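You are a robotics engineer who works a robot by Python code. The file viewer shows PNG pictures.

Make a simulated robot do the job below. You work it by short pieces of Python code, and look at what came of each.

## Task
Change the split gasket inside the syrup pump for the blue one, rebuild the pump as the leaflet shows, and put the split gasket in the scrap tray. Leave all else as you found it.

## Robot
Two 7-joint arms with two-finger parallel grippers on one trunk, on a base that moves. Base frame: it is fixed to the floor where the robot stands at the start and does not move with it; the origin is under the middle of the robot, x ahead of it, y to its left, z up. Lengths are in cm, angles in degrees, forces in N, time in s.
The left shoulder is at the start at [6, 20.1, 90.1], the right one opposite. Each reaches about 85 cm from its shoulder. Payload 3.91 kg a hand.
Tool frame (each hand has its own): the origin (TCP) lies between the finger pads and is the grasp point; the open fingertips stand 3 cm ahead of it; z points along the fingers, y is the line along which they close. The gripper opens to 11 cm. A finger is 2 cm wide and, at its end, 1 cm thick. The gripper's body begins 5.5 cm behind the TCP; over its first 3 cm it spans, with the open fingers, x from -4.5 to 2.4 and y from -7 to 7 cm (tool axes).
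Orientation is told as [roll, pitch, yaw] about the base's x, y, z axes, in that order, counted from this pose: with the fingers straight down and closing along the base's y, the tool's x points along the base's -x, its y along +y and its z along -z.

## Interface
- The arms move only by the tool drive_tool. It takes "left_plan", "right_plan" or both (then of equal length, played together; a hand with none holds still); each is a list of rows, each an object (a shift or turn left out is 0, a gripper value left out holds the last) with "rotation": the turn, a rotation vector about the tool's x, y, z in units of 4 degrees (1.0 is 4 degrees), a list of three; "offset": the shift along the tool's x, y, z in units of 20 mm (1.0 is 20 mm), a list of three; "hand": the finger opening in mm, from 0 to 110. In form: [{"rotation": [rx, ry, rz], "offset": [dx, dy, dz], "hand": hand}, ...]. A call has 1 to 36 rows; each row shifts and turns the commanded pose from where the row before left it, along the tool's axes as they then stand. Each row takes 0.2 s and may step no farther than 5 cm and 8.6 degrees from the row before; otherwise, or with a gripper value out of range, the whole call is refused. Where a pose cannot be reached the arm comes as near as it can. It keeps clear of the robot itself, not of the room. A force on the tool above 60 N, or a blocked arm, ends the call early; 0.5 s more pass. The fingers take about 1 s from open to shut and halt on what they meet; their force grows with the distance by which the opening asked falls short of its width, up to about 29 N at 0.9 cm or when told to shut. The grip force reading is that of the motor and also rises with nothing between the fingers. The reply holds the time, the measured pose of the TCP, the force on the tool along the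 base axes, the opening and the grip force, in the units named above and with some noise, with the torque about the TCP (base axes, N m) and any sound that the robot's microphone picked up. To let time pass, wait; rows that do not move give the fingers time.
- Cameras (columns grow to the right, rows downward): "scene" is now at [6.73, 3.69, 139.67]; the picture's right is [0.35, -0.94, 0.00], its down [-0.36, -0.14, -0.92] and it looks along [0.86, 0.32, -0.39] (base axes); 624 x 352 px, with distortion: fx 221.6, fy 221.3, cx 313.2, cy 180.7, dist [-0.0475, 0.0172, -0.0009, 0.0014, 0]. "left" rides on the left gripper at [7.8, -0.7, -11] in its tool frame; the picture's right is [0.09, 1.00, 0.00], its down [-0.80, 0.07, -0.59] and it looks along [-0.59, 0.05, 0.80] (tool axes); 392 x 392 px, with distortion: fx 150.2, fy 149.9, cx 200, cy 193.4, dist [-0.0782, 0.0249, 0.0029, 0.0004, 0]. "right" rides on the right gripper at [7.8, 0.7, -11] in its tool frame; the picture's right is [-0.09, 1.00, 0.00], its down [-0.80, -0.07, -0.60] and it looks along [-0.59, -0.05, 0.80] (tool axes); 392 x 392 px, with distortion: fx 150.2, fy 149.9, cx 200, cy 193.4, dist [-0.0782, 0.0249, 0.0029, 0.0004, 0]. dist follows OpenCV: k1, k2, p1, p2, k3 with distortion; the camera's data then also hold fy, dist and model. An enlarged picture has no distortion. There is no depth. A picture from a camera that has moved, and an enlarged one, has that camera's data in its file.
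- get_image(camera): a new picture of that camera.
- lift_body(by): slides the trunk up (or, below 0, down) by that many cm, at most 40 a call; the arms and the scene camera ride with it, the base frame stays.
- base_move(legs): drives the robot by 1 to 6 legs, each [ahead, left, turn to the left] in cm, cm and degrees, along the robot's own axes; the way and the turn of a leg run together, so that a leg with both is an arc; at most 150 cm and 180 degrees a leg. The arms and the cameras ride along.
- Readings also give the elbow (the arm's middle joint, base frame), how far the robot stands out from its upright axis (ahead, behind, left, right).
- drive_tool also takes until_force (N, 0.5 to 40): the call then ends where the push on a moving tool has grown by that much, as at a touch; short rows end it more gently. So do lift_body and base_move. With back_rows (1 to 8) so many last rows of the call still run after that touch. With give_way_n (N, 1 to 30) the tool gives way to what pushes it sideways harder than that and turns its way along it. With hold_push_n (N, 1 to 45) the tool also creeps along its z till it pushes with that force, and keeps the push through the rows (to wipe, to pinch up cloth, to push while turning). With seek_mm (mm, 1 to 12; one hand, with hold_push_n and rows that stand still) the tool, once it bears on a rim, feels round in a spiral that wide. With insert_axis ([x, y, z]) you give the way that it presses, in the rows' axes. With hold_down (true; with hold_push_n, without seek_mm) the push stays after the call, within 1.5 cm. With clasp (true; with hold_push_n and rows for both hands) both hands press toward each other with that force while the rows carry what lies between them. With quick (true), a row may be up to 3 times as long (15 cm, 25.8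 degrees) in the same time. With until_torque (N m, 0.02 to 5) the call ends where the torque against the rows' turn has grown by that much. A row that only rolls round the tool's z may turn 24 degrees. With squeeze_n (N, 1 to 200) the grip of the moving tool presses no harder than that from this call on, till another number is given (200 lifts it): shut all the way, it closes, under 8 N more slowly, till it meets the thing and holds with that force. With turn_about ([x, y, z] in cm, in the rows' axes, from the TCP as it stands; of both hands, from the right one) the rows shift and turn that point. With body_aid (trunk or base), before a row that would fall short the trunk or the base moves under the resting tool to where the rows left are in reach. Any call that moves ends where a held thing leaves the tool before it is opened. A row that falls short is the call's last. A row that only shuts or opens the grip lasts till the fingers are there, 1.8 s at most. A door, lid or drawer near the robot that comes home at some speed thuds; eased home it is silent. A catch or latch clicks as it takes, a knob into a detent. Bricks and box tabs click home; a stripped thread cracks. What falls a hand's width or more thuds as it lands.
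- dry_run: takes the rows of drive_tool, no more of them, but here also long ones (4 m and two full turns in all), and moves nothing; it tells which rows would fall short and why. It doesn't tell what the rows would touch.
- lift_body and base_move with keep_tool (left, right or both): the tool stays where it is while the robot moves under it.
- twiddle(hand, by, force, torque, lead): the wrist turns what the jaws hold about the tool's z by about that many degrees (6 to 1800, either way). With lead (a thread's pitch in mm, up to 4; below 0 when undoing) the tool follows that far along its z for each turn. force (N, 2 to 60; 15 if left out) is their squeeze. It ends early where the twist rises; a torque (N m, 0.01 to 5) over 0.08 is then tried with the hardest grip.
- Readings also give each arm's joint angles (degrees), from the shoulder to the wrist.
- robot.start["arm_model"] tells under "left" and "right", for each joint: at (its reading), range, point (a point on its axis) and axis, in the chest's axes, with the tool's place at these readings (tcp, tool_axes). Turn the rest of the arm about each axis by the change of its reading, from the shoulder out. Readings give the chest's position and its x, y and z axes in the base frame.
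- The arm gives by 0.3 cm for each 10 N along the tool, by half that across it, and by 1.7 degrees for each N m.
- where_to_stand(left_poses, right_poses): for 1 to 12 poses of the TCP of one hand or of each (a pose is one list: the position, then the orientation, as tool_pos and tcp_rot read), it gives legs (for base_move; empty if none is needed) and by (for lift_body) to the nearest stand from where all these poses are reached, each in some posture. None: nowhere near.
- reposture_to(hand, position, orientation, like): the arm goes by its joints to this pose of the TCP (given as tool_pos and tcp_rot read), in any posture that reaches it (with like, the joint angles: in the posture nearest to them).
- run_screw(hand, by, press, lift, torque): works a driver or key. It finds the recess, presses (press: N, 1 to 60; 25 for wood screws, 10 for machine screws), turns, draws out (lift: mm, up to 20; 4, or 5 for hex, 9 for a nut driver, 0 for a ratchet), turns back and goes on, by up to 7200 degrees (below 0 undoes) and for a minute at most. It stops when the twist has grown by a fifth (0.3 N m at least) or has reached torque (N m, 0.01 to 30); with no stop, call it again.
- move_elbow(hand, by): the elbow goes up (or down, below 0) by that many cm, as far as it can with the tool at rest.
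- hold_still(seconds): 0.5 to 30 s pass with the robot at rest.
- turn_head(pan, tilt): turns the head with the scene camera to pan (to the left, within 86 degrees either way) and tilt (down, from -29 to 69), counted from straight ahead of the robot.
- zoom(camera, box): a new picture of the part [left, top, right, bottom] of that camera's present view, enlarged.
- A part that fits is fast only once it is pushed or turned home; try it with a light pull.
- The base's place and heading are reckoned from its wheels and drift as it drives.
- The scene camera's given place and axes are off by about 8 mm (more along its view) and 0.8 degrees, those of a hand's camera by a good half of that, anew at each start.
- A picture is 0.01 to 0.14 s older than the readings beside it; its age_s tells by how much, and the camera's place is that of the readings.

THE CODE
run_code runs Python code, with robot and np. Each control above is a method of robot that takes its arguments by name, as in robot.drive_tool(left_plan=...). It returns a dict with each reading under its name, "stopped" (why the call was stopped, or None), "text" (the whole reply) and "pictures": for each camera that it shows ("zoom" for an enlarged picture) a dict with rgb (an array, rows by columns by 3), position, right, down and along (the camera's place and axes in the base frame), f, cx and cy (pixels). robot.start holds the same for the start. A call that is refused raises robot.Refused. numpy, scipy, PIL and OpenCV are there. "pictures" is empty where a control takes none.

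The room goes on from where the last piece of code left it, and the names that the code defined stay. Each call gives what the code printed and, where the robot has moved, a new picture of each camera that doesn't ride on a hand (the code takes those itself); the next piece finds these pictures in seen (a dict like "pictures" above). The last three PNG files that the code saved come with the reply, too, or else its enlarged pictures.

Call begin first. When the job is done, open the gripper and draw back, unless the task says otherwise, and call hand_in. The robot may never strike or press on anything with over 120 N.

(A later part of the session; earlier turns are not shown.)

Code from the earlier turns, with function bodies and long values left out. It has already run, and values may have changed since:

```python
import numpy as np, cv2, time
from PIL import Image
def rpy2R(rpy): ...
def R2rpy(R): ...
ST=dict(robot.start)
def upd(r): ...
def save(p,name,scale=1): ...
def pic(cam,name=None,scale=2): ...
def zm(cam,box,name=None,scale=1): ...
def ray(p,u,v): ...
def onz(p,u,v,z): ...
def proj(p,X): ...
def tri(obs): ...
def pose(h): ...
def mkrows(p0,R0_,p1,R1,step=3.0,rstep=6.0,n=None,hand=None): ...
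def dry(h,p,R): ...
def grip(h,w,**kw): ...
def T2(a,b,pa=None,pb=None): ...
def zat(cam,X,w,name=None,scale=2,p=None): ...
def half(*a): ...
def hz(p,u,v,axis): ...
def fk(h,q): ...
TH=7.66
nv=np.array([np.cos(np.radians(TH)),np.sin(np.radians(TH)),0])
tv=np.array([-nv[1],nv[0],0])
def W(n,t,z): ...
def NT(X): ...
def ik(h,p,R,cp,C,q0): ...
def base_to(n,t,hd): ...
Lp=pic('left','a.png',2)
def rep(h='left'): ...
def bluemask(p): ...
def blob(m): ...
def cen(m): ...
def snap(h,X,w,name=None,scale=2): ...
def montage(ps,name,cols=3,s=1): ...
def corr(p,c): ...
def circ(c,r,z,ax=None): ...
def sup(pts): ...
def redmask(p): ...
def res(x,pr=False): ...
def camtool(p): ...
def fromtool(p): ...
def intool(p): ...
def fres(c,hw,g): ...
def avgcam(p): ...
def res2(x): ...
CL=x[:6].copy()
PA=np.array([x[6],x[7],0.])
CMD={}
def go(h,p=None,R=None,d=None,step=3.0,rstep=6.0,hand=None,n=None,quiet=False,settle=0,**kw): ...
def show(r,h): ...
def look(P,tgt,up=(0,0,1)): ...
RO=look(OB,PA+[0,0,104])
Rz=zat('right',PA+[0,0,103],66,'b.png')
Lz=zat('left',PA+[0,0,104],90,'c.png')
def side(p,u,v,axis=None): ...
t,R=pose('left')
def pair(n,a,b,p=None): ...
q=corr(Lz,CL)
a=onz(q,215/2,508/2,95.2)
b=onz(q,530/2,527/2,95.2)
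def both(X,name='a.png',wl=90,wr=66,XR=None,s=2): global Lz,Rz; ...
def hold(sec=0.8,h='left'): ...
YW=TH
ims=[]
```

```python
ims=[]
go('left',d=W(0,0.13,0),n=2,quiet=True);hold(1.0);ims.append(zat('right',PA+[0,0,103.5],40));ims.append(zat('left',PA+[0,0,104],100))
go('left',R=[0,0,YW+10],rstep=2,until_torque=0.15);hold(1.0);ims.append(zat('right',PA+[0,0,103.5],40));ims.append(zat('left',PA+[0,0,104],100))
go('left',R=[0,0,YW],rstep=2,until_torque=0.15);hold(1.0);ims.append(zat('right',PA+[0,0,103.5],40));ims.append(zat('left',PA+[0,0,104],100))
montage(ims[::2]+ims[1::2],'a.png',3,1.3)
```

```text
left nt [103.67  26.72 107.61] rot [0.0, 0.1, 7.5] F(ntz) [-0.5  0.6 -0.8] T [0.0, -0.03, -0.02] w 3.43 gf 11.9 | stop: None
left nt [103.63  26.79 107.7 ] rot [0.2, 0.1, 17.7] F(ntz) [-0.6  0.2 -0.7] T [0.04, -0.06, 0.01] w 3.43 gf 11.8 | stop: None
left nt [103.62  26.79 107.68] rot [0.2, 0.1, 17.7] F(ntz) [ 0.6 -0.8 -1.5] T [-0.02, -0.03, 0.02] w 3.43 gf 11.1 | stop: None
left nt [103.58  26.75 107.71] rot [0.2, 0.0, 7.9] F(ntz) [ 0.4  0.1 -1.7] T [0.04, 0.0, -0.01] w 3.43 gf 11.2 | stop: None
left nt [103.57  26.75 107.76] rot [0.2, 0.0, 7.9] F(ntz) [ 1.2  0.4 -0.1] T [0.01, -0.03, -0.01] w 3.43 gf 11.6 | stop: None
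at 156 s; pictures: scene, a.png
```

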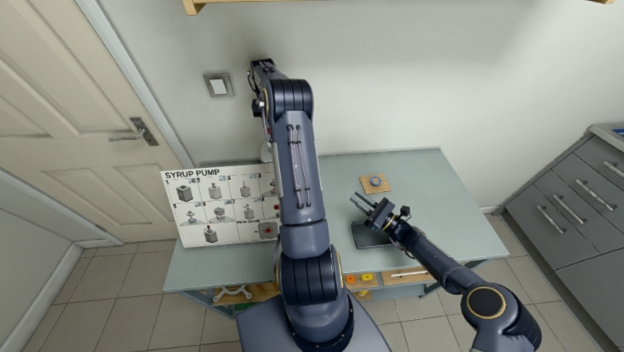

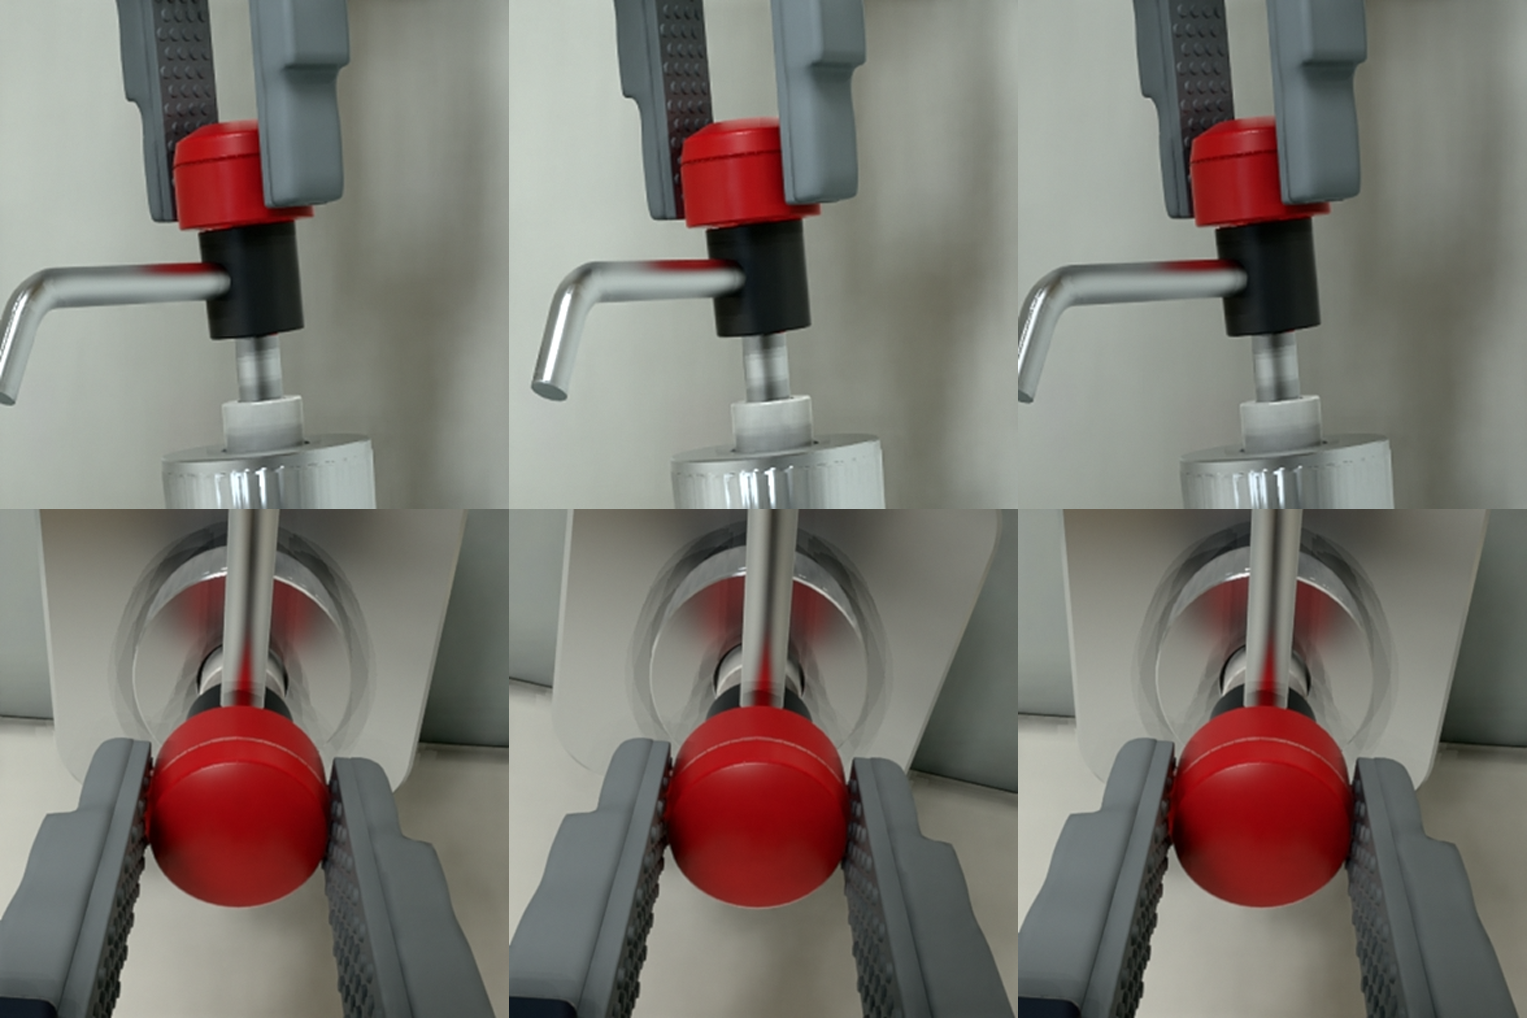

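```python
go('left',d=[0,0,-0.9],R=[0,0,YW-1],step=0.1,until_force=3);hold()
grip('left',60)
go('left',PA+[0,0,113],[0,0,YW],step=1.5)
both(PA+[0,0,104],'a.png')
C=np.array(ST['chest axes']).T;cp=np.array(ST['chest position']);q0=np.array(ST['left_joint angles'])
def tilted(az,tilt,flip=False):
    # az: bench-frame azimuth of the approach (0=n, 90=+t); tilt from straight down; camera on top unless flip
    d=np.cos(np.radians(az))*nv+np.sin(np.radians(az))*tv
    z=d*np.sin(np.radians(tilt))+np.array([0,0,-np.cos(np.radians(tilt))]);xx=d*np.cos(np.radians(tilt))+np.array([0,0,np.sin(np.radians(tilt))])
    if flip: xx=-xx
    return np.stack([xx,np.cross(z,xx),z],1)
for az,tl,fl in [(70,60,0),(70,60,1),(60,70,0),(90,60,0),(90,45,1),(90,45,0)]:
    R=tilted(az,tl,fl)
    for qq in (q0,q0+[0,0,0,0,0,0,150],q0+[0,0,0,0,0,0,-150]):
        q,e,pts=ik('left',PA+[0,0,97.5],R,cp,C,qq);print(az,tl,fl,np.round(q),round(e,2),'elbow',NT(pts[3]),'wr',NT(pts[5]))
```

```text
left nt [103.72  26.78 106.99] rot [0.0, -0.1, 7.1] F(ntz) [ 0.6 -0.4  1. ] T [0.03, -0.05, -0.02] w 3.43 gf 11.7 | stop: stopped in row 10 (left hand): the force on the tool changed by as much as was asked; the commanded pose now lies on the row's line, as far along as the tool got
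left nt [103.7   26.84 106.99] rot [-0.1, -0.1, 7.0] F(ntz) [ 0.2 -1.2 -0.4] T [-0.02, -0.08, -0.02] w 3.43 gf 11.1 | stop: None
left nt [103.69  26.83 106.97] rot [-0.1, 0.0, 7.1] F(ntz) [-0.6  0.2  0.2] T [0.0, 0.0, 0.0] w 5.96 gf 0.1 | stop: None
left nt [103.54  26.64 113.  ] rot [0.0, 0.0, 7.5] F(ntz) [-0.5 -1.4 -0.1] T [-0.02, 0.03, 0.02] w 5.96 gf 0.0 | stop: None
70 60 0 [ 44.  47. -33.  76. -63.  51. -54.] 0.0 elbow [ 75.86   7.47 130.  ] wr [ 97.58  10.07 107.75]
70 60 0 [ 54.  44. -16.  76. 105. -59. 130.] 0.0 elbow [ 76.5   12.   130.68] wr [ 97.59  10.08 107.75]
70 60 0 [ 26.  73. -85.  76.  10.  35. -97.] 0.0 elbow [ 72.81  -5.47 118.63] wr [ 97.59  10.07 107.75]
70 60 1 [ 26.  77. -91.  76.  22.  37.  76.] 0.0 elbow [ 72.4   -6.28 116.23] wr [ 97.59  10.07 107.75]
70 60 1 [ 40.  49. -40.  76. -58.  48. 124.] 0.0 elbow [ 75.59   5.79 129.46] wr [ 97.59  10.07 107.75]
70 60 1 [  29.   92. -111.   76. -124.  -47. -123.] 0.0 elbow [ 71.23  -6.64 107.53] wr [ 97.58  10.08 107.76]
60 70 0 [ 41.  49. -36.  84. -85.  49. -36.] 0.0 elbow [ 75.66   5.88 129.39] wr [ 94.02  10.08 104.51]
60 70 0 [ 44.  47. -31.  84.  92. -52. 144.] 0.0 elbow [ 75.97   7.53 129.84] wr [ 94.03  10.08 104.52]
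60 70 0 [  23.   86.  -96.   84.   24.   22. -104.] 0.0 elbow [ 70.07  -8.59 111.71] wr [ 94.03  10.07 104.51]
90 60 0 [ 48.  55. -34.  57. -44.  71. -61.] 0.0 elbow [ 77.94   7.39 125.35] wr [103.65   9.   107.74]
90 60 0 [ 61.  52.  -3.  57. 112. -81. 127.] 0.0 elbow [ 78.86  14.04 126.03] wr [103.66   9.01 107.75]
90 60 0 [ 37.  67. -69.  57.  -9.  64. -76.] 0.0 elbow [ 76.45   0.3  120.32] wr [103.66   9.   107.75]
90 45 1 [ 38.  62. -70.  59.   7.  61.  91.] 0.0 elbow [ 76.48   1.75 123.15] wr [103.66  12.26 111.99]
90 45 1 [ 50.  49. -31.  59. -33.  65. 110.] 0.0 elbow [ 77.25   9.78 128.44] wr [103.66  12.26 111.99]
90 45 1 [  37.   81. -107.   59. -129.  -71. -109.] 0.0 elbow [ 75.8   -1.79 112.5 ] wr [103.66  12.27 112.  ]
90 45 0 [ 53.  48. -26.  59. -37.  66. -67.] 0.0 elbow [ 77.35  10.96 128.73] wr [103.65  12.26 111.99]
90 45 0 [ 68.  46.   5.  59. 120. -75. 121.] 0.0 elbow [ 77.79  17.42 128.69] wr [103.65  12.27 112.  ]
90 45 0 [ 39.  58. -62.  59.  -2.  60. -84.] 0.0 elbow [ 76.65   3.26 124.78] wr [103.66  12.26 111.99]
at 161 s; pictures: scene, a.png
```

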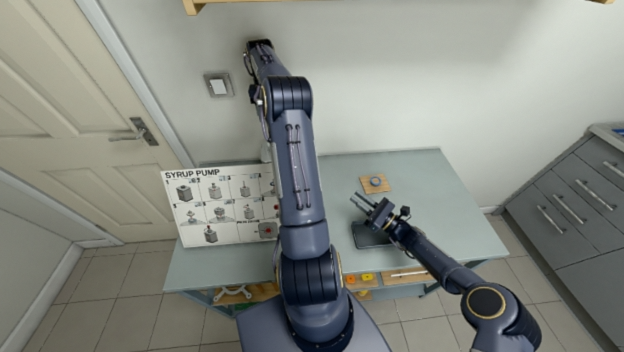

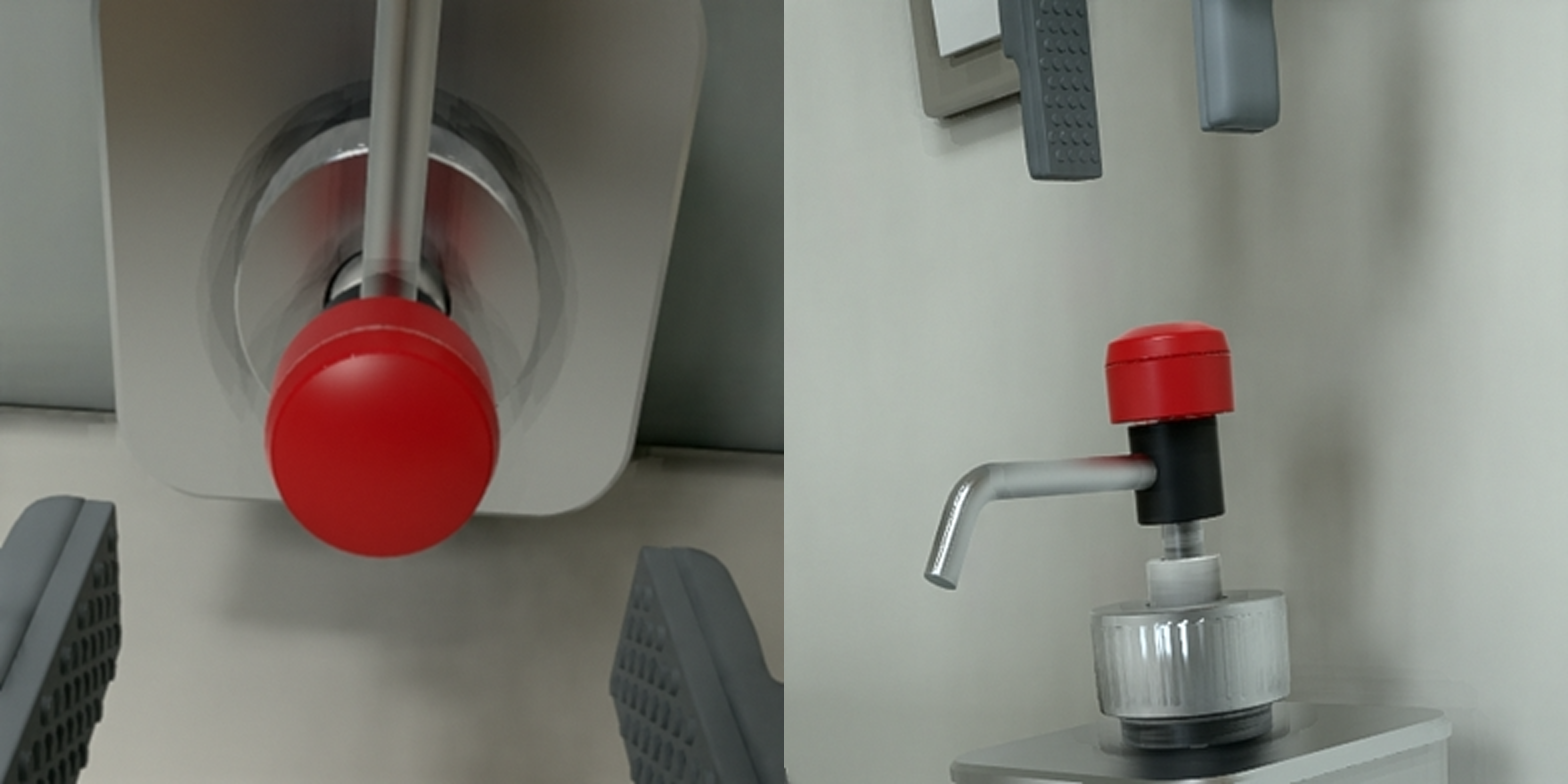

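```python
RS=tilted(70,70)
CC=PA+[0,0,97.45]
go('left',W(97,9,112),[0,0,TH])
dry('left',W(98,11,105),RS)
go('left',W(98,11,105),RS,hand=85);rep()
go('left',CC-RS[:,2]*8,RS,step=1.5,until_force=6);rep()
both(CC,'a.png',120,90)
```

```text
left nt [ 96.63   9.03 112.16] rot [0.0, 0.0, 7.6] F(ntz) [0.6 0.1 0.5] T [0.01, 0.02, 0.01] w 5.96 gf 0.0 | stop: None
every row is in reach
left nt [ 97.81  10.96 104.87] rot [-0.5, 70.0, -103.3] F(ntz) [-0.3 -0.6  0.3] T [-0.01, 0.0, 0.02] w 8.53 gf 0.1 | stop: None
[ 97.81  10.96 104.87] [-0.5, 70.0, -103.3] [24.3, 43.6, -27.6, 80.4, -67.4, 78.5, -46.6] elb [ 70.62   2.   134.09] chest [ 26.3   14.81 114.32]
left nt [101.14  19.86 100.09] rot [-0.1, 69.9, -102.8] F(ntz) [0.1 0.9 0.9] T [0.02, 0.02, -0.02] w 8.53 gf 0.0 | stop: None
[101.14  19.86 100.09] [-0.1, 69.9, -102.8] [34.8, 47.4, -30.5, 80.1, -71.1, 66.0, -43.9] elb [ 73.75   4.1  130.95] chest [ 26.31  14.83 114.32]
at 172 s; pictures: scene, a.png
```

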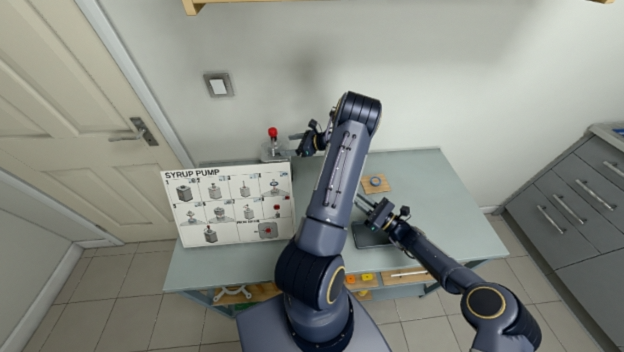

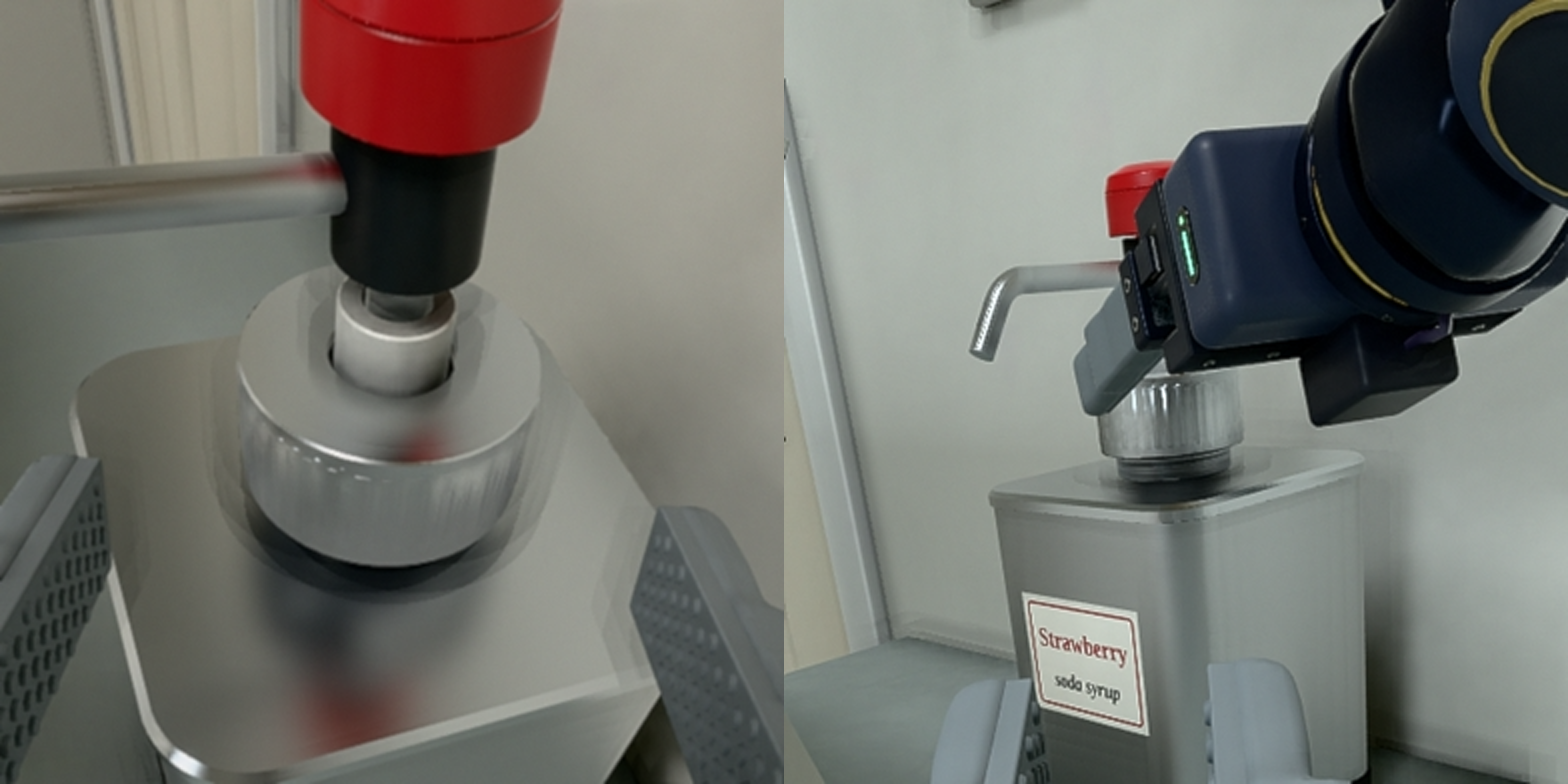

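```python
t,R=pose('left')
def ontool(p,u,v,axis,val):
    o,w=ray(p,u/2,v/2);o=R.T@(o-t);w=R.T@w;return np.round(o+w*(val-o[axis])/w[axis],2)
for uv in [(531,425),(648,415),(673,380),(515,358)]:
    print(uv,[ontool(Rz,*uv,1,y) for y in (-2.5,0,2.5)])
q=corr(Lz,CL)
im=cv2.resize(Lz['rgb'],(784,784),interpolation=cv2.INTER_CUBIC).copy()
def draw(im,q,pts,col=(0,255,0),s=2):
    for u,v in proj(q,pts): cv2.circle(im,(int(round((u+.5)*s-.5)),int(round((v+.5)*s-.5))),1,col,-1)
for r_,z in [(2.92,98.85),(2.92,96.0),(1.1,100.05),(1.28,101.2),(1.78,103.8)]: draw(im,q,circ(PA,r_,z))
Image.fromarray(im).save('a.png')
```

```text
(531, 425) [array([-4.84, -2.5 , -7.44]), array([-3.88,  0.  , -2.97]), array([-2.92,  2.5 ,  1.49])]
(648, 415) [array([ -6.25,  -2.5 , -13.21]), array([-5.48,  0.  , -9.53]), array([-4.72,  2.5 , -5.85])]
(673, 380) [array([ -5.81,  -2.5 , -14.46]), array([ -4.98,   0.  , -10.95]), array([-4.15,  2.5 , -7.43])]
(515, 358) [array([-2.89, -2.5 , -7.28]), array([-1.67,  0.  , -2.79]), array([-0.45,  2.5 ,  1.7 ])]
at 172 s; pictures: a.png
```

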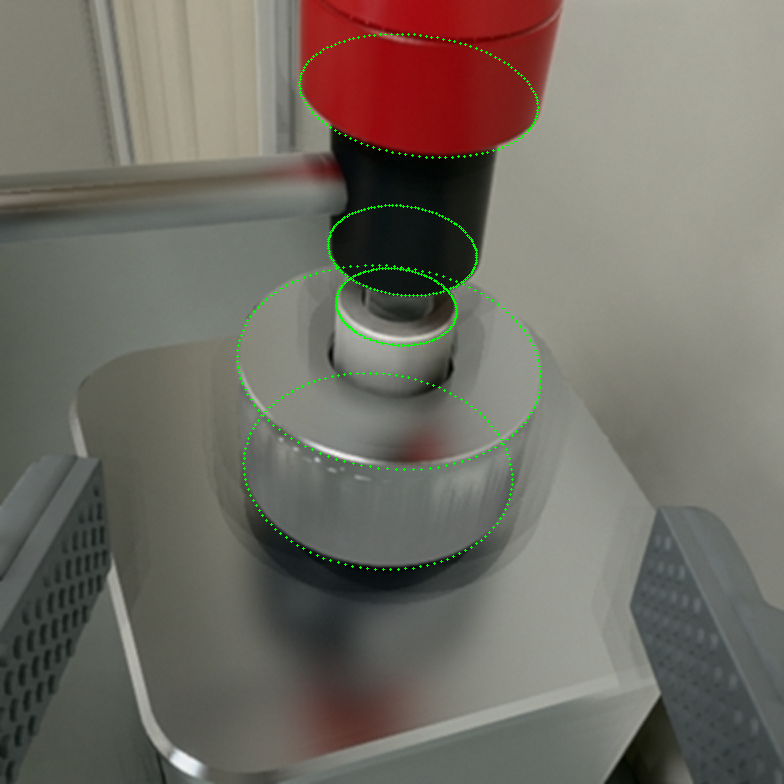

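```python
go('left',CC-RS[:,2]*1.0,RS,step=0.7,until_force=5);hold()
grip('left',0,squeeze_n=200);hold()
G_col=pose('left')
both(CC,'a.png',120,90)
go('left',d=[0,0,0.6],step=0.07,until_force=6);hold(1.5)
both(CC,'b.png',120,90)
```

```text
left nt [103.31  25.94  97.87] rot [-0.1, 69.9, -102.8] F(ntz) [0.2 0.2 0.4] T [0.0, -0.02, -0.02] w 8.53 gf 0.0 | stop: None
left nt [103.32  25.94  97.85] rot [-0.2, 69.9, -102.8] F(ntz) [-0.3  0.2  0.1] T [-0.02, 0.0, -0.01] w 8.53 gf 0.0 | stop: None
left nt [103.35  25.94  97.84] rot [-0.5, 69.9, -103.1] F(ntz) [ 2.3 -0.8  1.7] T [0.01, -0.02, -0.02] w 5.78 gf 29.0 | stop: None
left nt [103.35  25.94  97.84] rot [-0.5, 69.9, -103.1] F(ntz) [ 2.8 -1.3  2. ] T [-0.02, -0.02, 0.04] w 5.78 gf 28.3 | stop: None
left nt [103.35  25.94  97.84] rot [-0.4, 69.9, -103.1] F(ntz) [ 2.7 -1.6  0.9] T [0.02, -0.02, -0.02] w 5.78 gf 28.9 | stop: stopped in row 8 (left hand): the force on the tool changed by as much as was asked; the commanded pose now lies on the row's line, as far along as the tool got
left nt [103.35  25.94  97.84] rot [-0.4, 69.9, -103.1] F(ntz) [ 1.9 -0.4  1.5] T [0.0, -0.07, -0.03] w 5.78 gf 29.1 | stop: None
at 182 s; pictures: scene, a.png, b.png
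```

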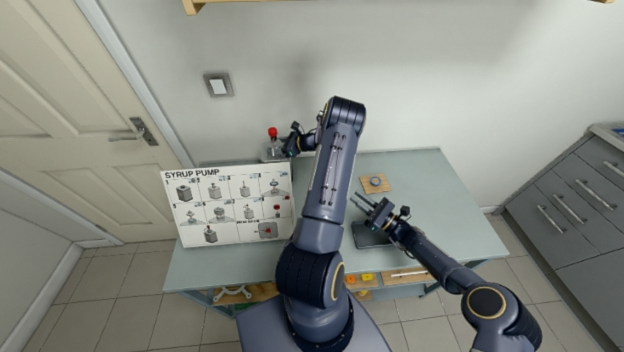

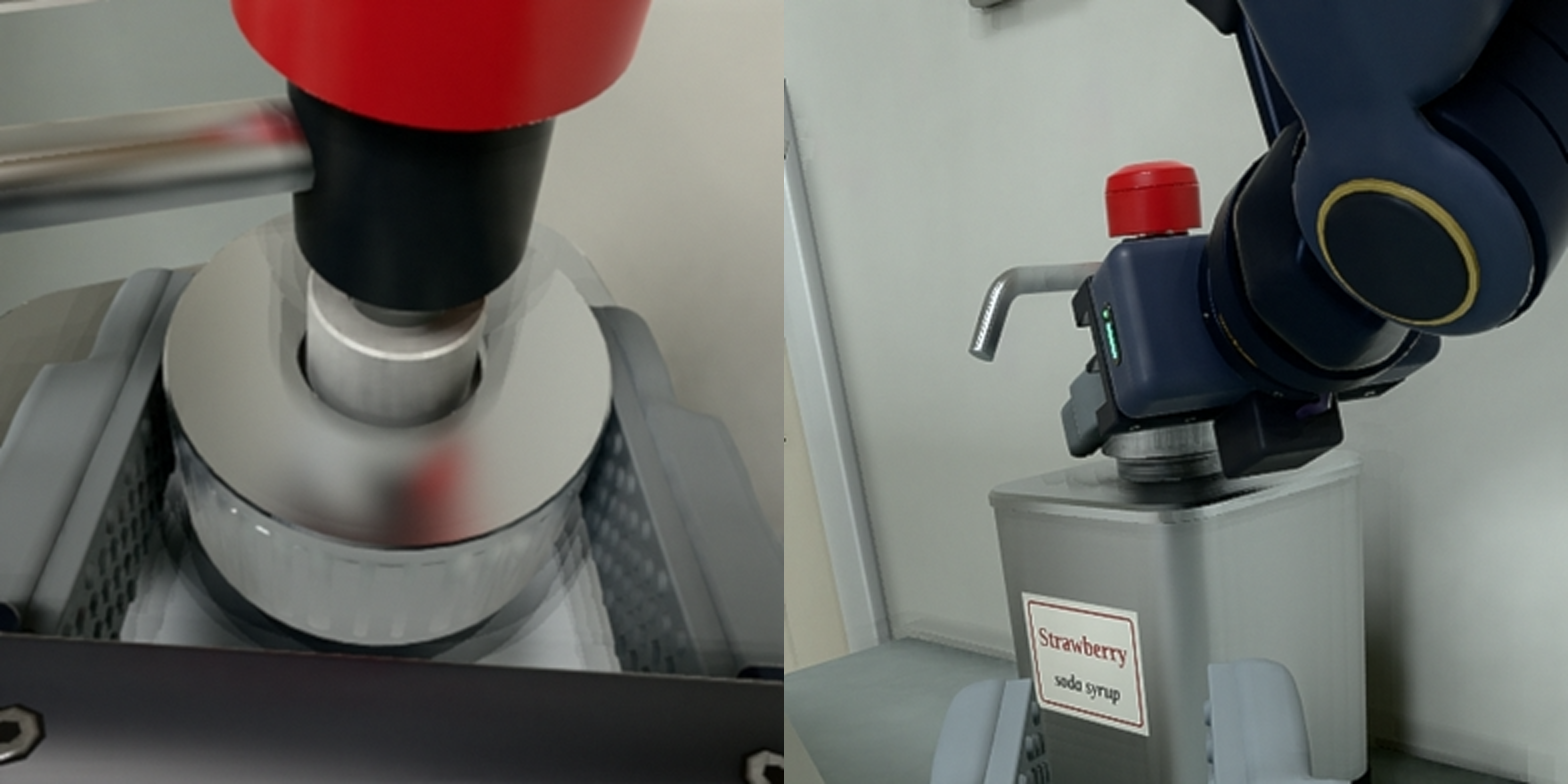

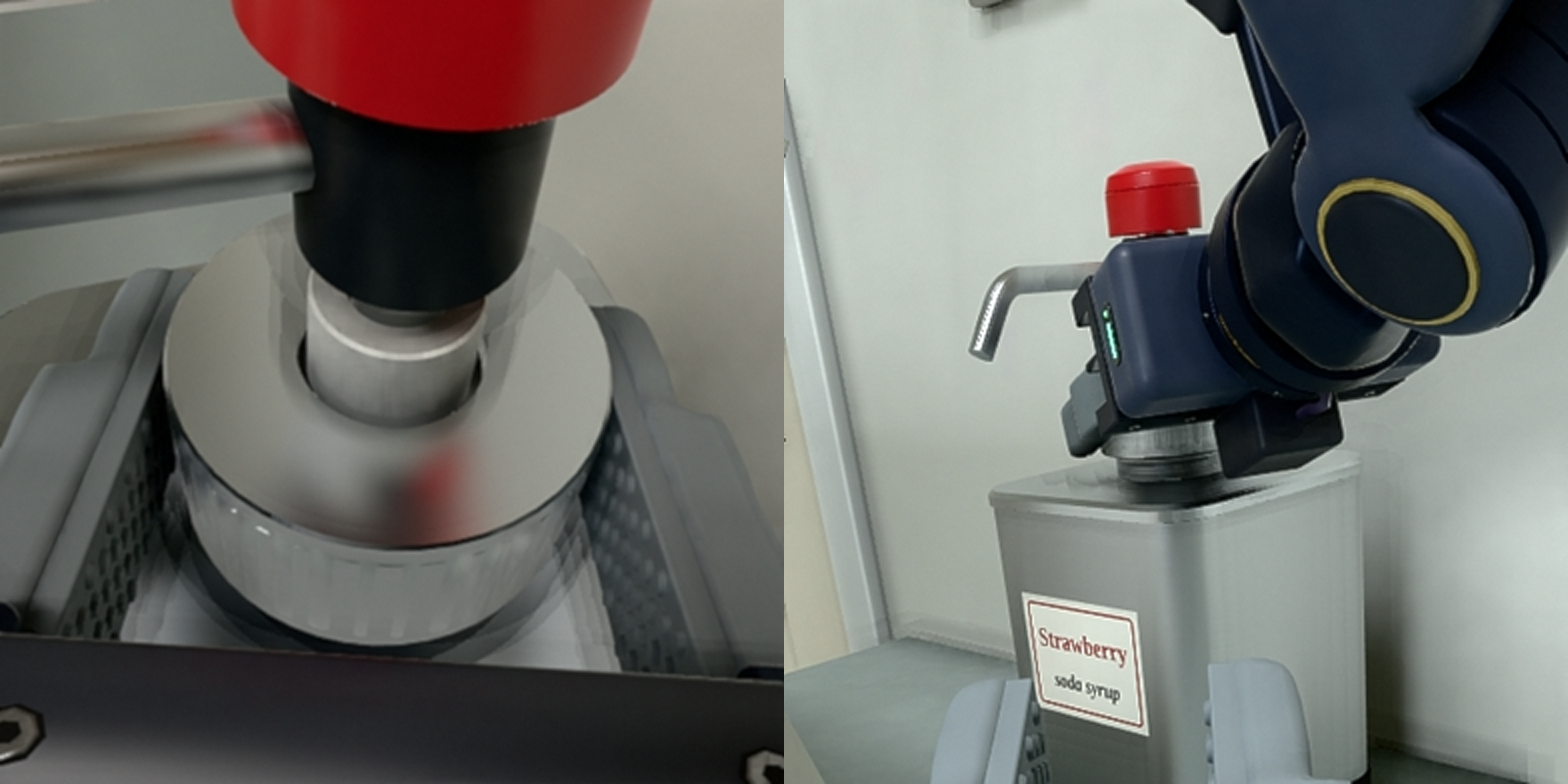

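```python
ims=[]
for i in range(6):
    go('left',d=[0,0,0.15],n=2,quiet=True);r=hold(0.8)
    ims.append(zat('right',PA+[0,0,92],110))
    if r['left_force'][2]<-26: break
montage(ims,'a.png',3,1.3)
```

```text
left nt [103.35  25.94  97.84] rot [-0.4, 69.9, -103.1] F(ntz) [ 2.4 -1.4 -4.3] T [0.05, -0.08, -0.01] w 5.78 gf 28.9 | stop: None
left nt [103.35  25.94  97.85] rot [-0.4, 69.8, -103.1] F(ntz) [ 3.6 -0.7 -8.8] T [0.09, -0.16, 0.05] w 5.78 gf 28.9 | stop: None
left nt [103.35  25.94  97.85] rot [-0.3, 69.8, -103.0] F(ntz) [  3.3  -0.8 -12.3] T [0.08, -0.18, 0.03] w 5.78 gf 28.8 | stop: None
left nt [103.51  25.84  97.99] rot [-0.9, 69.5, -103.4] F(ntz) [ -0.5   0.3 -22. ] T [-0.19, 0.03, 0.02] w 5.78 gf 28.9 | stop: None
left nt [103.35  25.99  98.16] rot [-0.7, 69.5, -103.3] F(ntz) [  0.6  -0.1 -20.4] T [-0.21, 0.03, 0.0] w 5.78 gf 29.5 | stop: None
left nt [103.38  25.9   98.68] rot [-0.1, 69.8, -103.0] F(ntz) [ -0.6  -0.1 -20.4] T [-0.2, 0.03, 0.01] w 5.78 gf 28.9 | stop: None
at 191 s; pictures: scene, a.png
```

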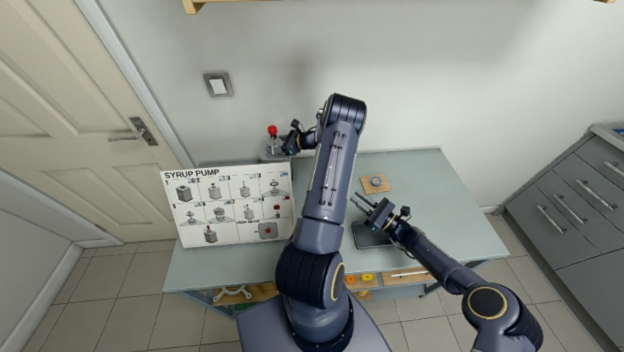

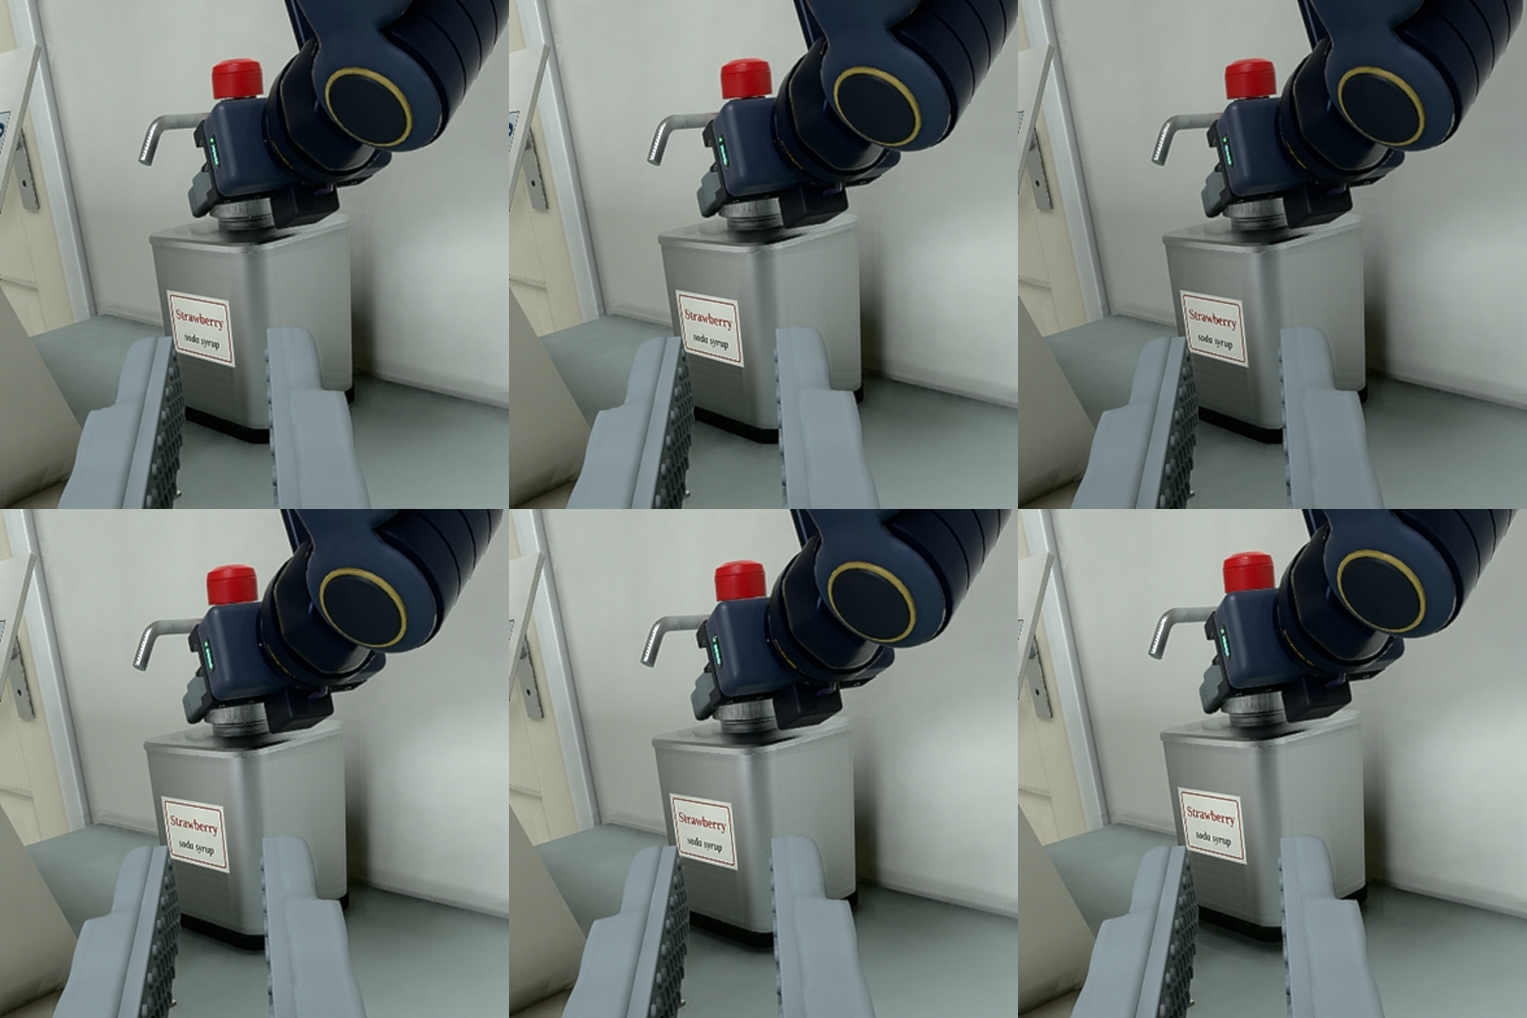

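```python
HOME_PUMP=PA.copy();HOME_G=G_col
q=corr(Lp,CL)
print('tray',[NT(onz(q,u/2,v/2,82.3)) for u,v in [(194,24),(350,42),(356,172),(222,165)]])
print('leaf',[NT(onz(q,u/2,v/2,80.2)) for u,v in [(543,152),(502,305)]],'board',[NT(onz(q,u/2,v/2,80.6)) for u,v in [(208,284),(289,282),(301,343),(228,346)]])
la=zat('left',pose('left')[0],120)
go('right',W(50,-38,108),RO)
hold()
lb=zat('left',pose('left')[0],120);montage([la,lb],'a.png',2,2)
p0,R_=pose('left');WP=W(77,8.5,0)
rows=mkrows(p0,R_,p0+W(0,-18.3,0.4),R_,4)+mkrows(p0+W(0,-18.3,0.4),R_,p0+WP-PA+[0,0,0.4],R_,4)
print(robot.dry_run(left_plan=rows)['text'])
```

```text
tray [array([ 64.46, -16.43,  82.3 ]), array([63.92, -2.16, 82.3 ]), array([74.32, -1.35, 82.3 ]), array([ 74.84, -16.6 ,  82.3 ])]
leaf [array([69.9 , 20.01, 80.2 ]), array([88.85, 20.49, 80.2 ])] board [array([ 89.59, -22.68,  80.6 ]), array([ 88.4 , -10.74,  80.6 ]), array([98.14, -9.81, 80.6 ]), array([ 99.76, -21.96,  80.6 ])]
right nt [ 49.73 -37.87 107.77] rot [-179.0, 80.2, 54.6] F(ntz) [-0.2  0.2  0.1] T [0.0, 0.0, 0.0] w 1.99 gf 0.0 | stop: None
left nt [103.36  25.8   98.73] rot [-0.3, 69.7, -102.7] F(ntz) [  0.1  -0.2 -21.9] T [-0.21, 0.05, 0.01] w 5.78 gf 29.0 | stop: None
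every row is in reach
at 195 s; pictures: scene, a.png
```

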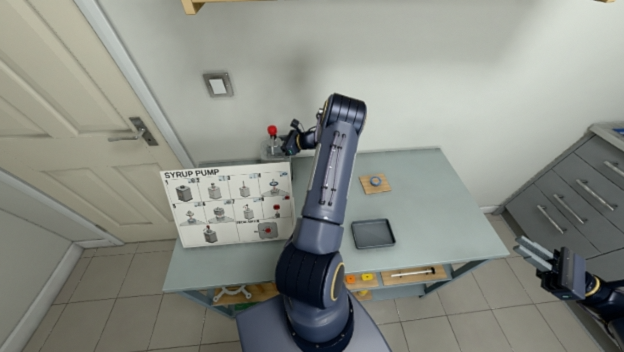

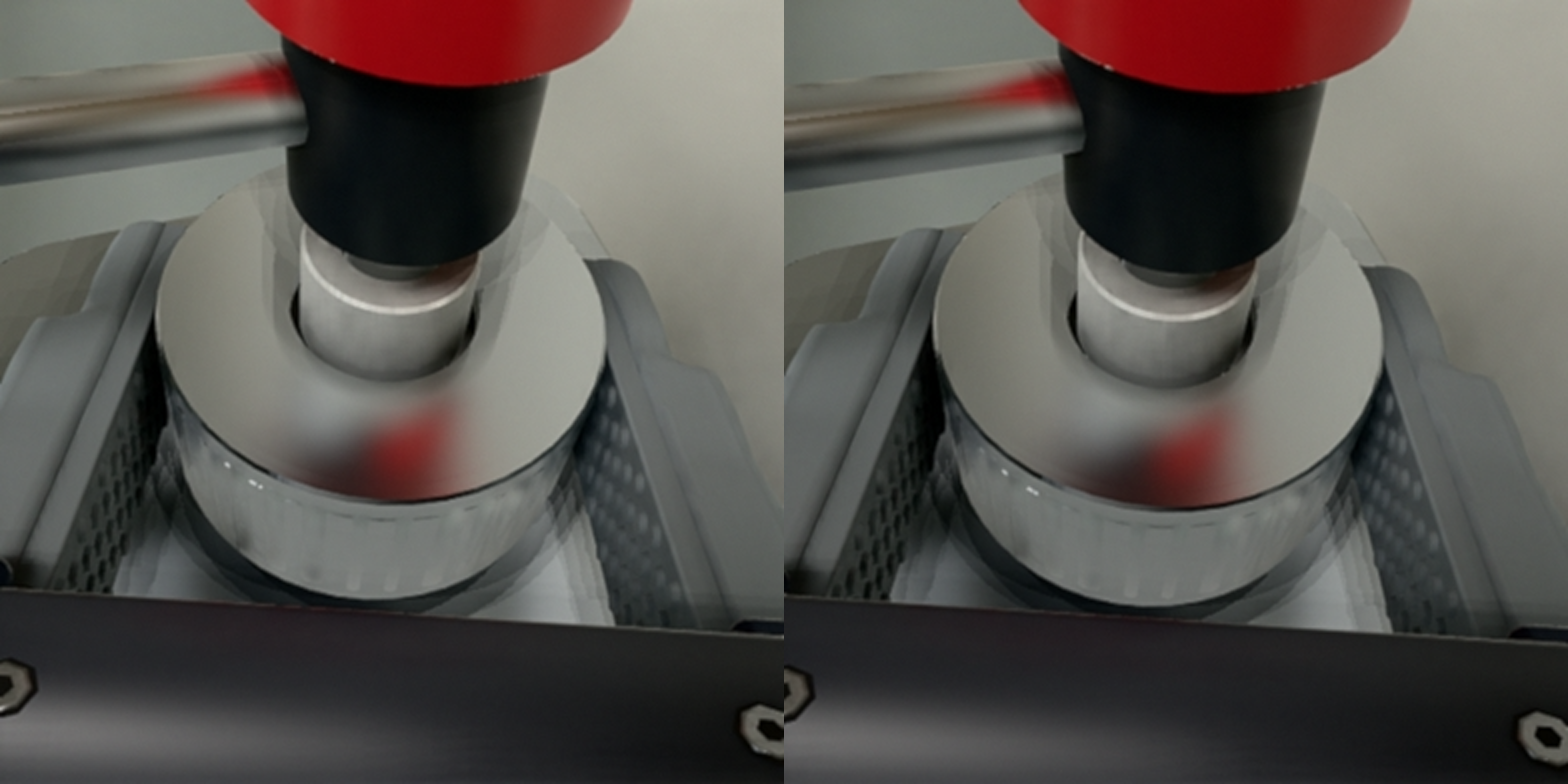

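```python
go('left',d=[0,0,0.4],n=2)
go('left',d=W(-2,-18.3,0),step=0.6,until_force=8);rep()
lb=zat('left',pose('left')[0],120);montage([la,lb],'a.png',2,1.5)
```

```text
left nt [103.38  25.92  99.33] rot [-0.3, 69.6, -103.0] F(ntz) [  0.3   0.3 -21. ] T [-0.23, 0.05, -0.01] w 5.78 gf 29.2 | stop: None
left nt [101.68   7.47  99.21] rot [-0.2, 69.7, -102.8] F(ntz) [ -0.1  -0.2 -22. ] T [-0.19, 0.09, 0.02] w 5.78 gf 28.8 | stop: None
[101.68   7.47  99.21] [-0.2, 69.7, -102.8] [28.6, 56.2, -25.7, 64.5, -63.8, 79.7, -49.3] elb [ 73.41  -0.53 127.33] chest [ 26.32  14.72 114.28]
at 204 s; pictures: scene, a.png
```

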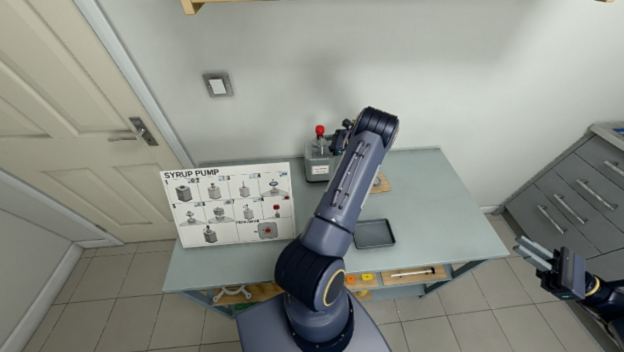

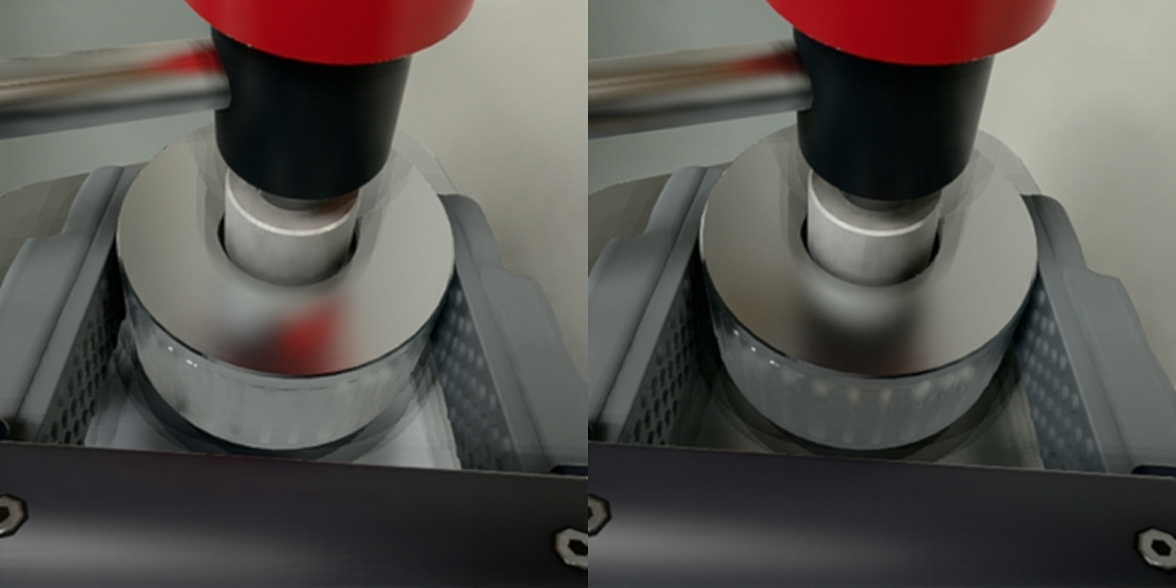

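```python
go('left',d=W(-25.7,0.4,0),step=0.75,until_force=8);rep()
for i in range(14):
    go('left',d=[0,0,-0.2],n=1,quiet=True);r=hold(0.5)
    if r['left_force'][2]>-3: break
lb=pic('left','a.png',2)
```

```text
left nt [76.    7.68 98.85] rot [-0.1, 69.7, -102.7] F(ntz) [  1.    0.1 -21.2] T [-0.19, 0.04, 0.01] w 5.78 gf 28.6 | stop: None
[76.    7.68 98.85] [-0.1, 69.7, -102.7] [6.2, 43.9, -21.3, 114.6, -58.8, 81.3, -12.2] elb [ 64.85  -1.95 136.43] chest [ 26.34  14.67 114.13]
left nt [76.04  7.82 98.61] rot [-0.1, 69.6, -102.7] F(ntz) [  0.3   0.6 -20.7] T [-0.17, 0.06, 0.0] w 5.78 gf 28.5 | stop: None
left nt [75.99  7.61 98.59] rot [-0.1, 69.5, -102.8] F(ntz) [  0.3   0.5 -21.6] T [-0.16, 0.05, -0.02] w 5.78 gf 28.4 | stop: None
left nt [75.87  7.61 98.43] rot [-0.2, 69.6, -102.8] F(ntz) [ -0.7  -0.2 -22.3] T [-0.17, 0.02, -0.02] w 5.78 gf 28.6 | stop: None
left nt [75.89  7.69 98.19] rot [-0.2, 69.6, -102.8] F(ntz) [ -1.1  -0.5 -22.1] T [-0.24, 0.08, 0.0] w 5.78 gf 29.0 | stop: None
left nt [75.88  7.63 98.07] rot [-0.2, 69.6, -102.8] F(ntz) [  0.6   0.4 -21.8] T [-0.2, -0.01, 0.02] w 5.78 gf 28.8 | stop: None
left nt [75.9   7.55 97.88] rot [-0.5, 69.7, -103.0] F(ntz) [ -0.8  -1.  -19.1] T [-0.16, 0.13, 0.03] w 5.78 gf 29.2 | stop: None
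left nt [75.9   7.54 97.87] rot [-0.5, 69.8, -103.1] F(ntz) [ 2.   0.7 -9.9] T [-0.19, 0.1, 0.03] w 5.78 gf 28.7 | stop: None
left nt [75.9   7.54 97.87] rot [-0.5, 69.8, -103.1] F(ntz) [ 2.5 -1.1 -2.7] T [-0.22, 0.16, 0.05] w 5.78 gf 29.0 | stop: None
at 223 s; pictures: scene, a.png
```

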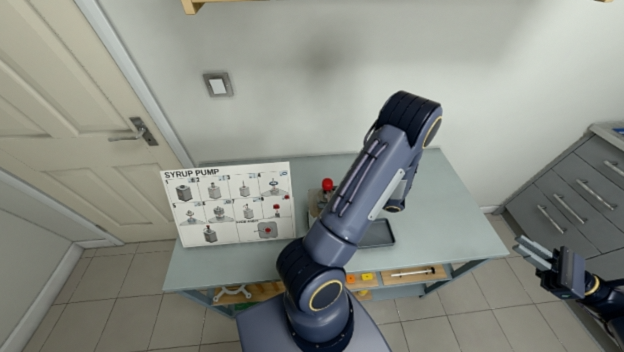

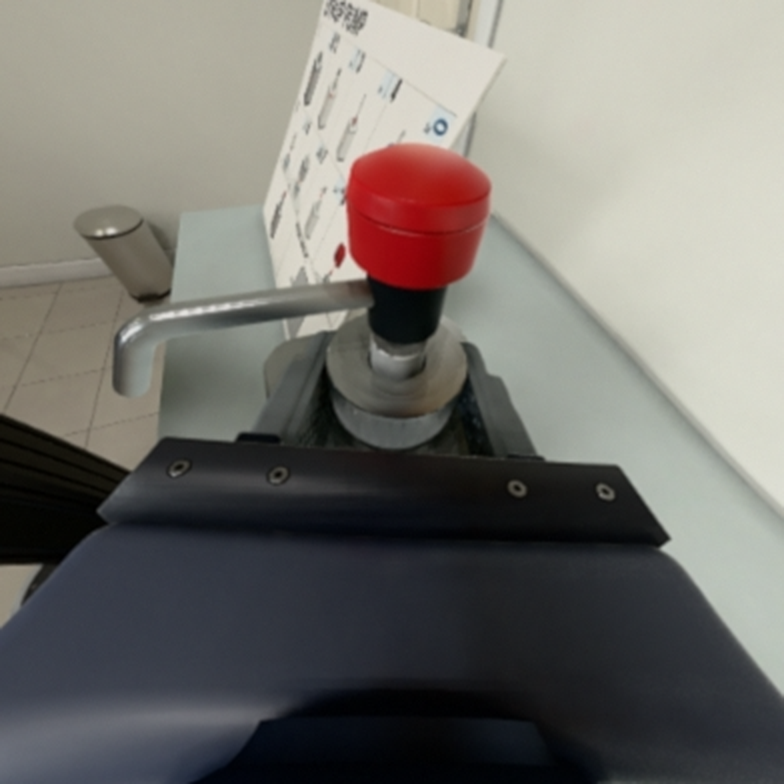

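```python
W_G=pose('left')
grip('left',85);CMD.pop('left')
go('left',d=-RS[:,2]*9,step=1.0,until_force=6)
PA=HOME_PUMP+(W_G[0]-HOME_G[0])*[1,1,0];print(NT(PA))
go('left',W(78,-4,114),RS)
dry('left',PA+[0,0,114],[0,0,TH])
go('left',W(78,-2,116),[0,0,TH])
go('left',PA+[0,0,113],[0,0,TH],settle=2);rep()
Lz=zat('left',PA+[0,0,102],130,'a.png');Lz['tool']=pose('left')
```

```text
left nt [75.87  7.54 97.69] rot [-0.5, 69.8, -103.1] F(ntz) [-0.5  0.8  0.2] T [0.01, -0.03, -0.01] w 8.47 gf 0.0 | stop: None
left nt [ 73.02  -0.33 100.36] rot [-0.5, 69.7, -103.1] F(ntz) [ 1.  -0.2 -0.8] T [-0.04, 0.02, 0.03] w 8.47 gf 0.1 | stop: None
[76.21  8.36  0.  ]
left nt [ 77.96  -3.82 113.6 ] rot [0.2, 70.0, -102.0] F(ntz) [0.2 0.4 0.7] T [0.03, 0.04, 0.0] w 8.47 gf 0.1 | stop: None
every row is in reach
left nt [ 78.07  -1.96 115.8 ] rot [-0.1, 0.0, 8.0] F(ntz) [-0.2 -0.1 -0.7] T [0.0, 0.01, 0.04] w 8.47 gf 0.0 | stop: None
left nt [ 76.42   8.39 112.89] rot [0.3, -0.2, 7.8] F(ntz) [ 0.4 -0.6 -0.7] T [-0.03, 0.03, 0.0] w 8.47 gf 0.1 | stop: None
[ 76.42   8.39 112.89] [0.3, -0.2, 7.8] [1.8, -14.5, -34.5, 113.1, -26.3, 68.5, 41.5] elb [ 54.13  27.8  144.69] chest [ 26.19  14.85 114.04]
at 237 s; pictures: scene, a.png
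```

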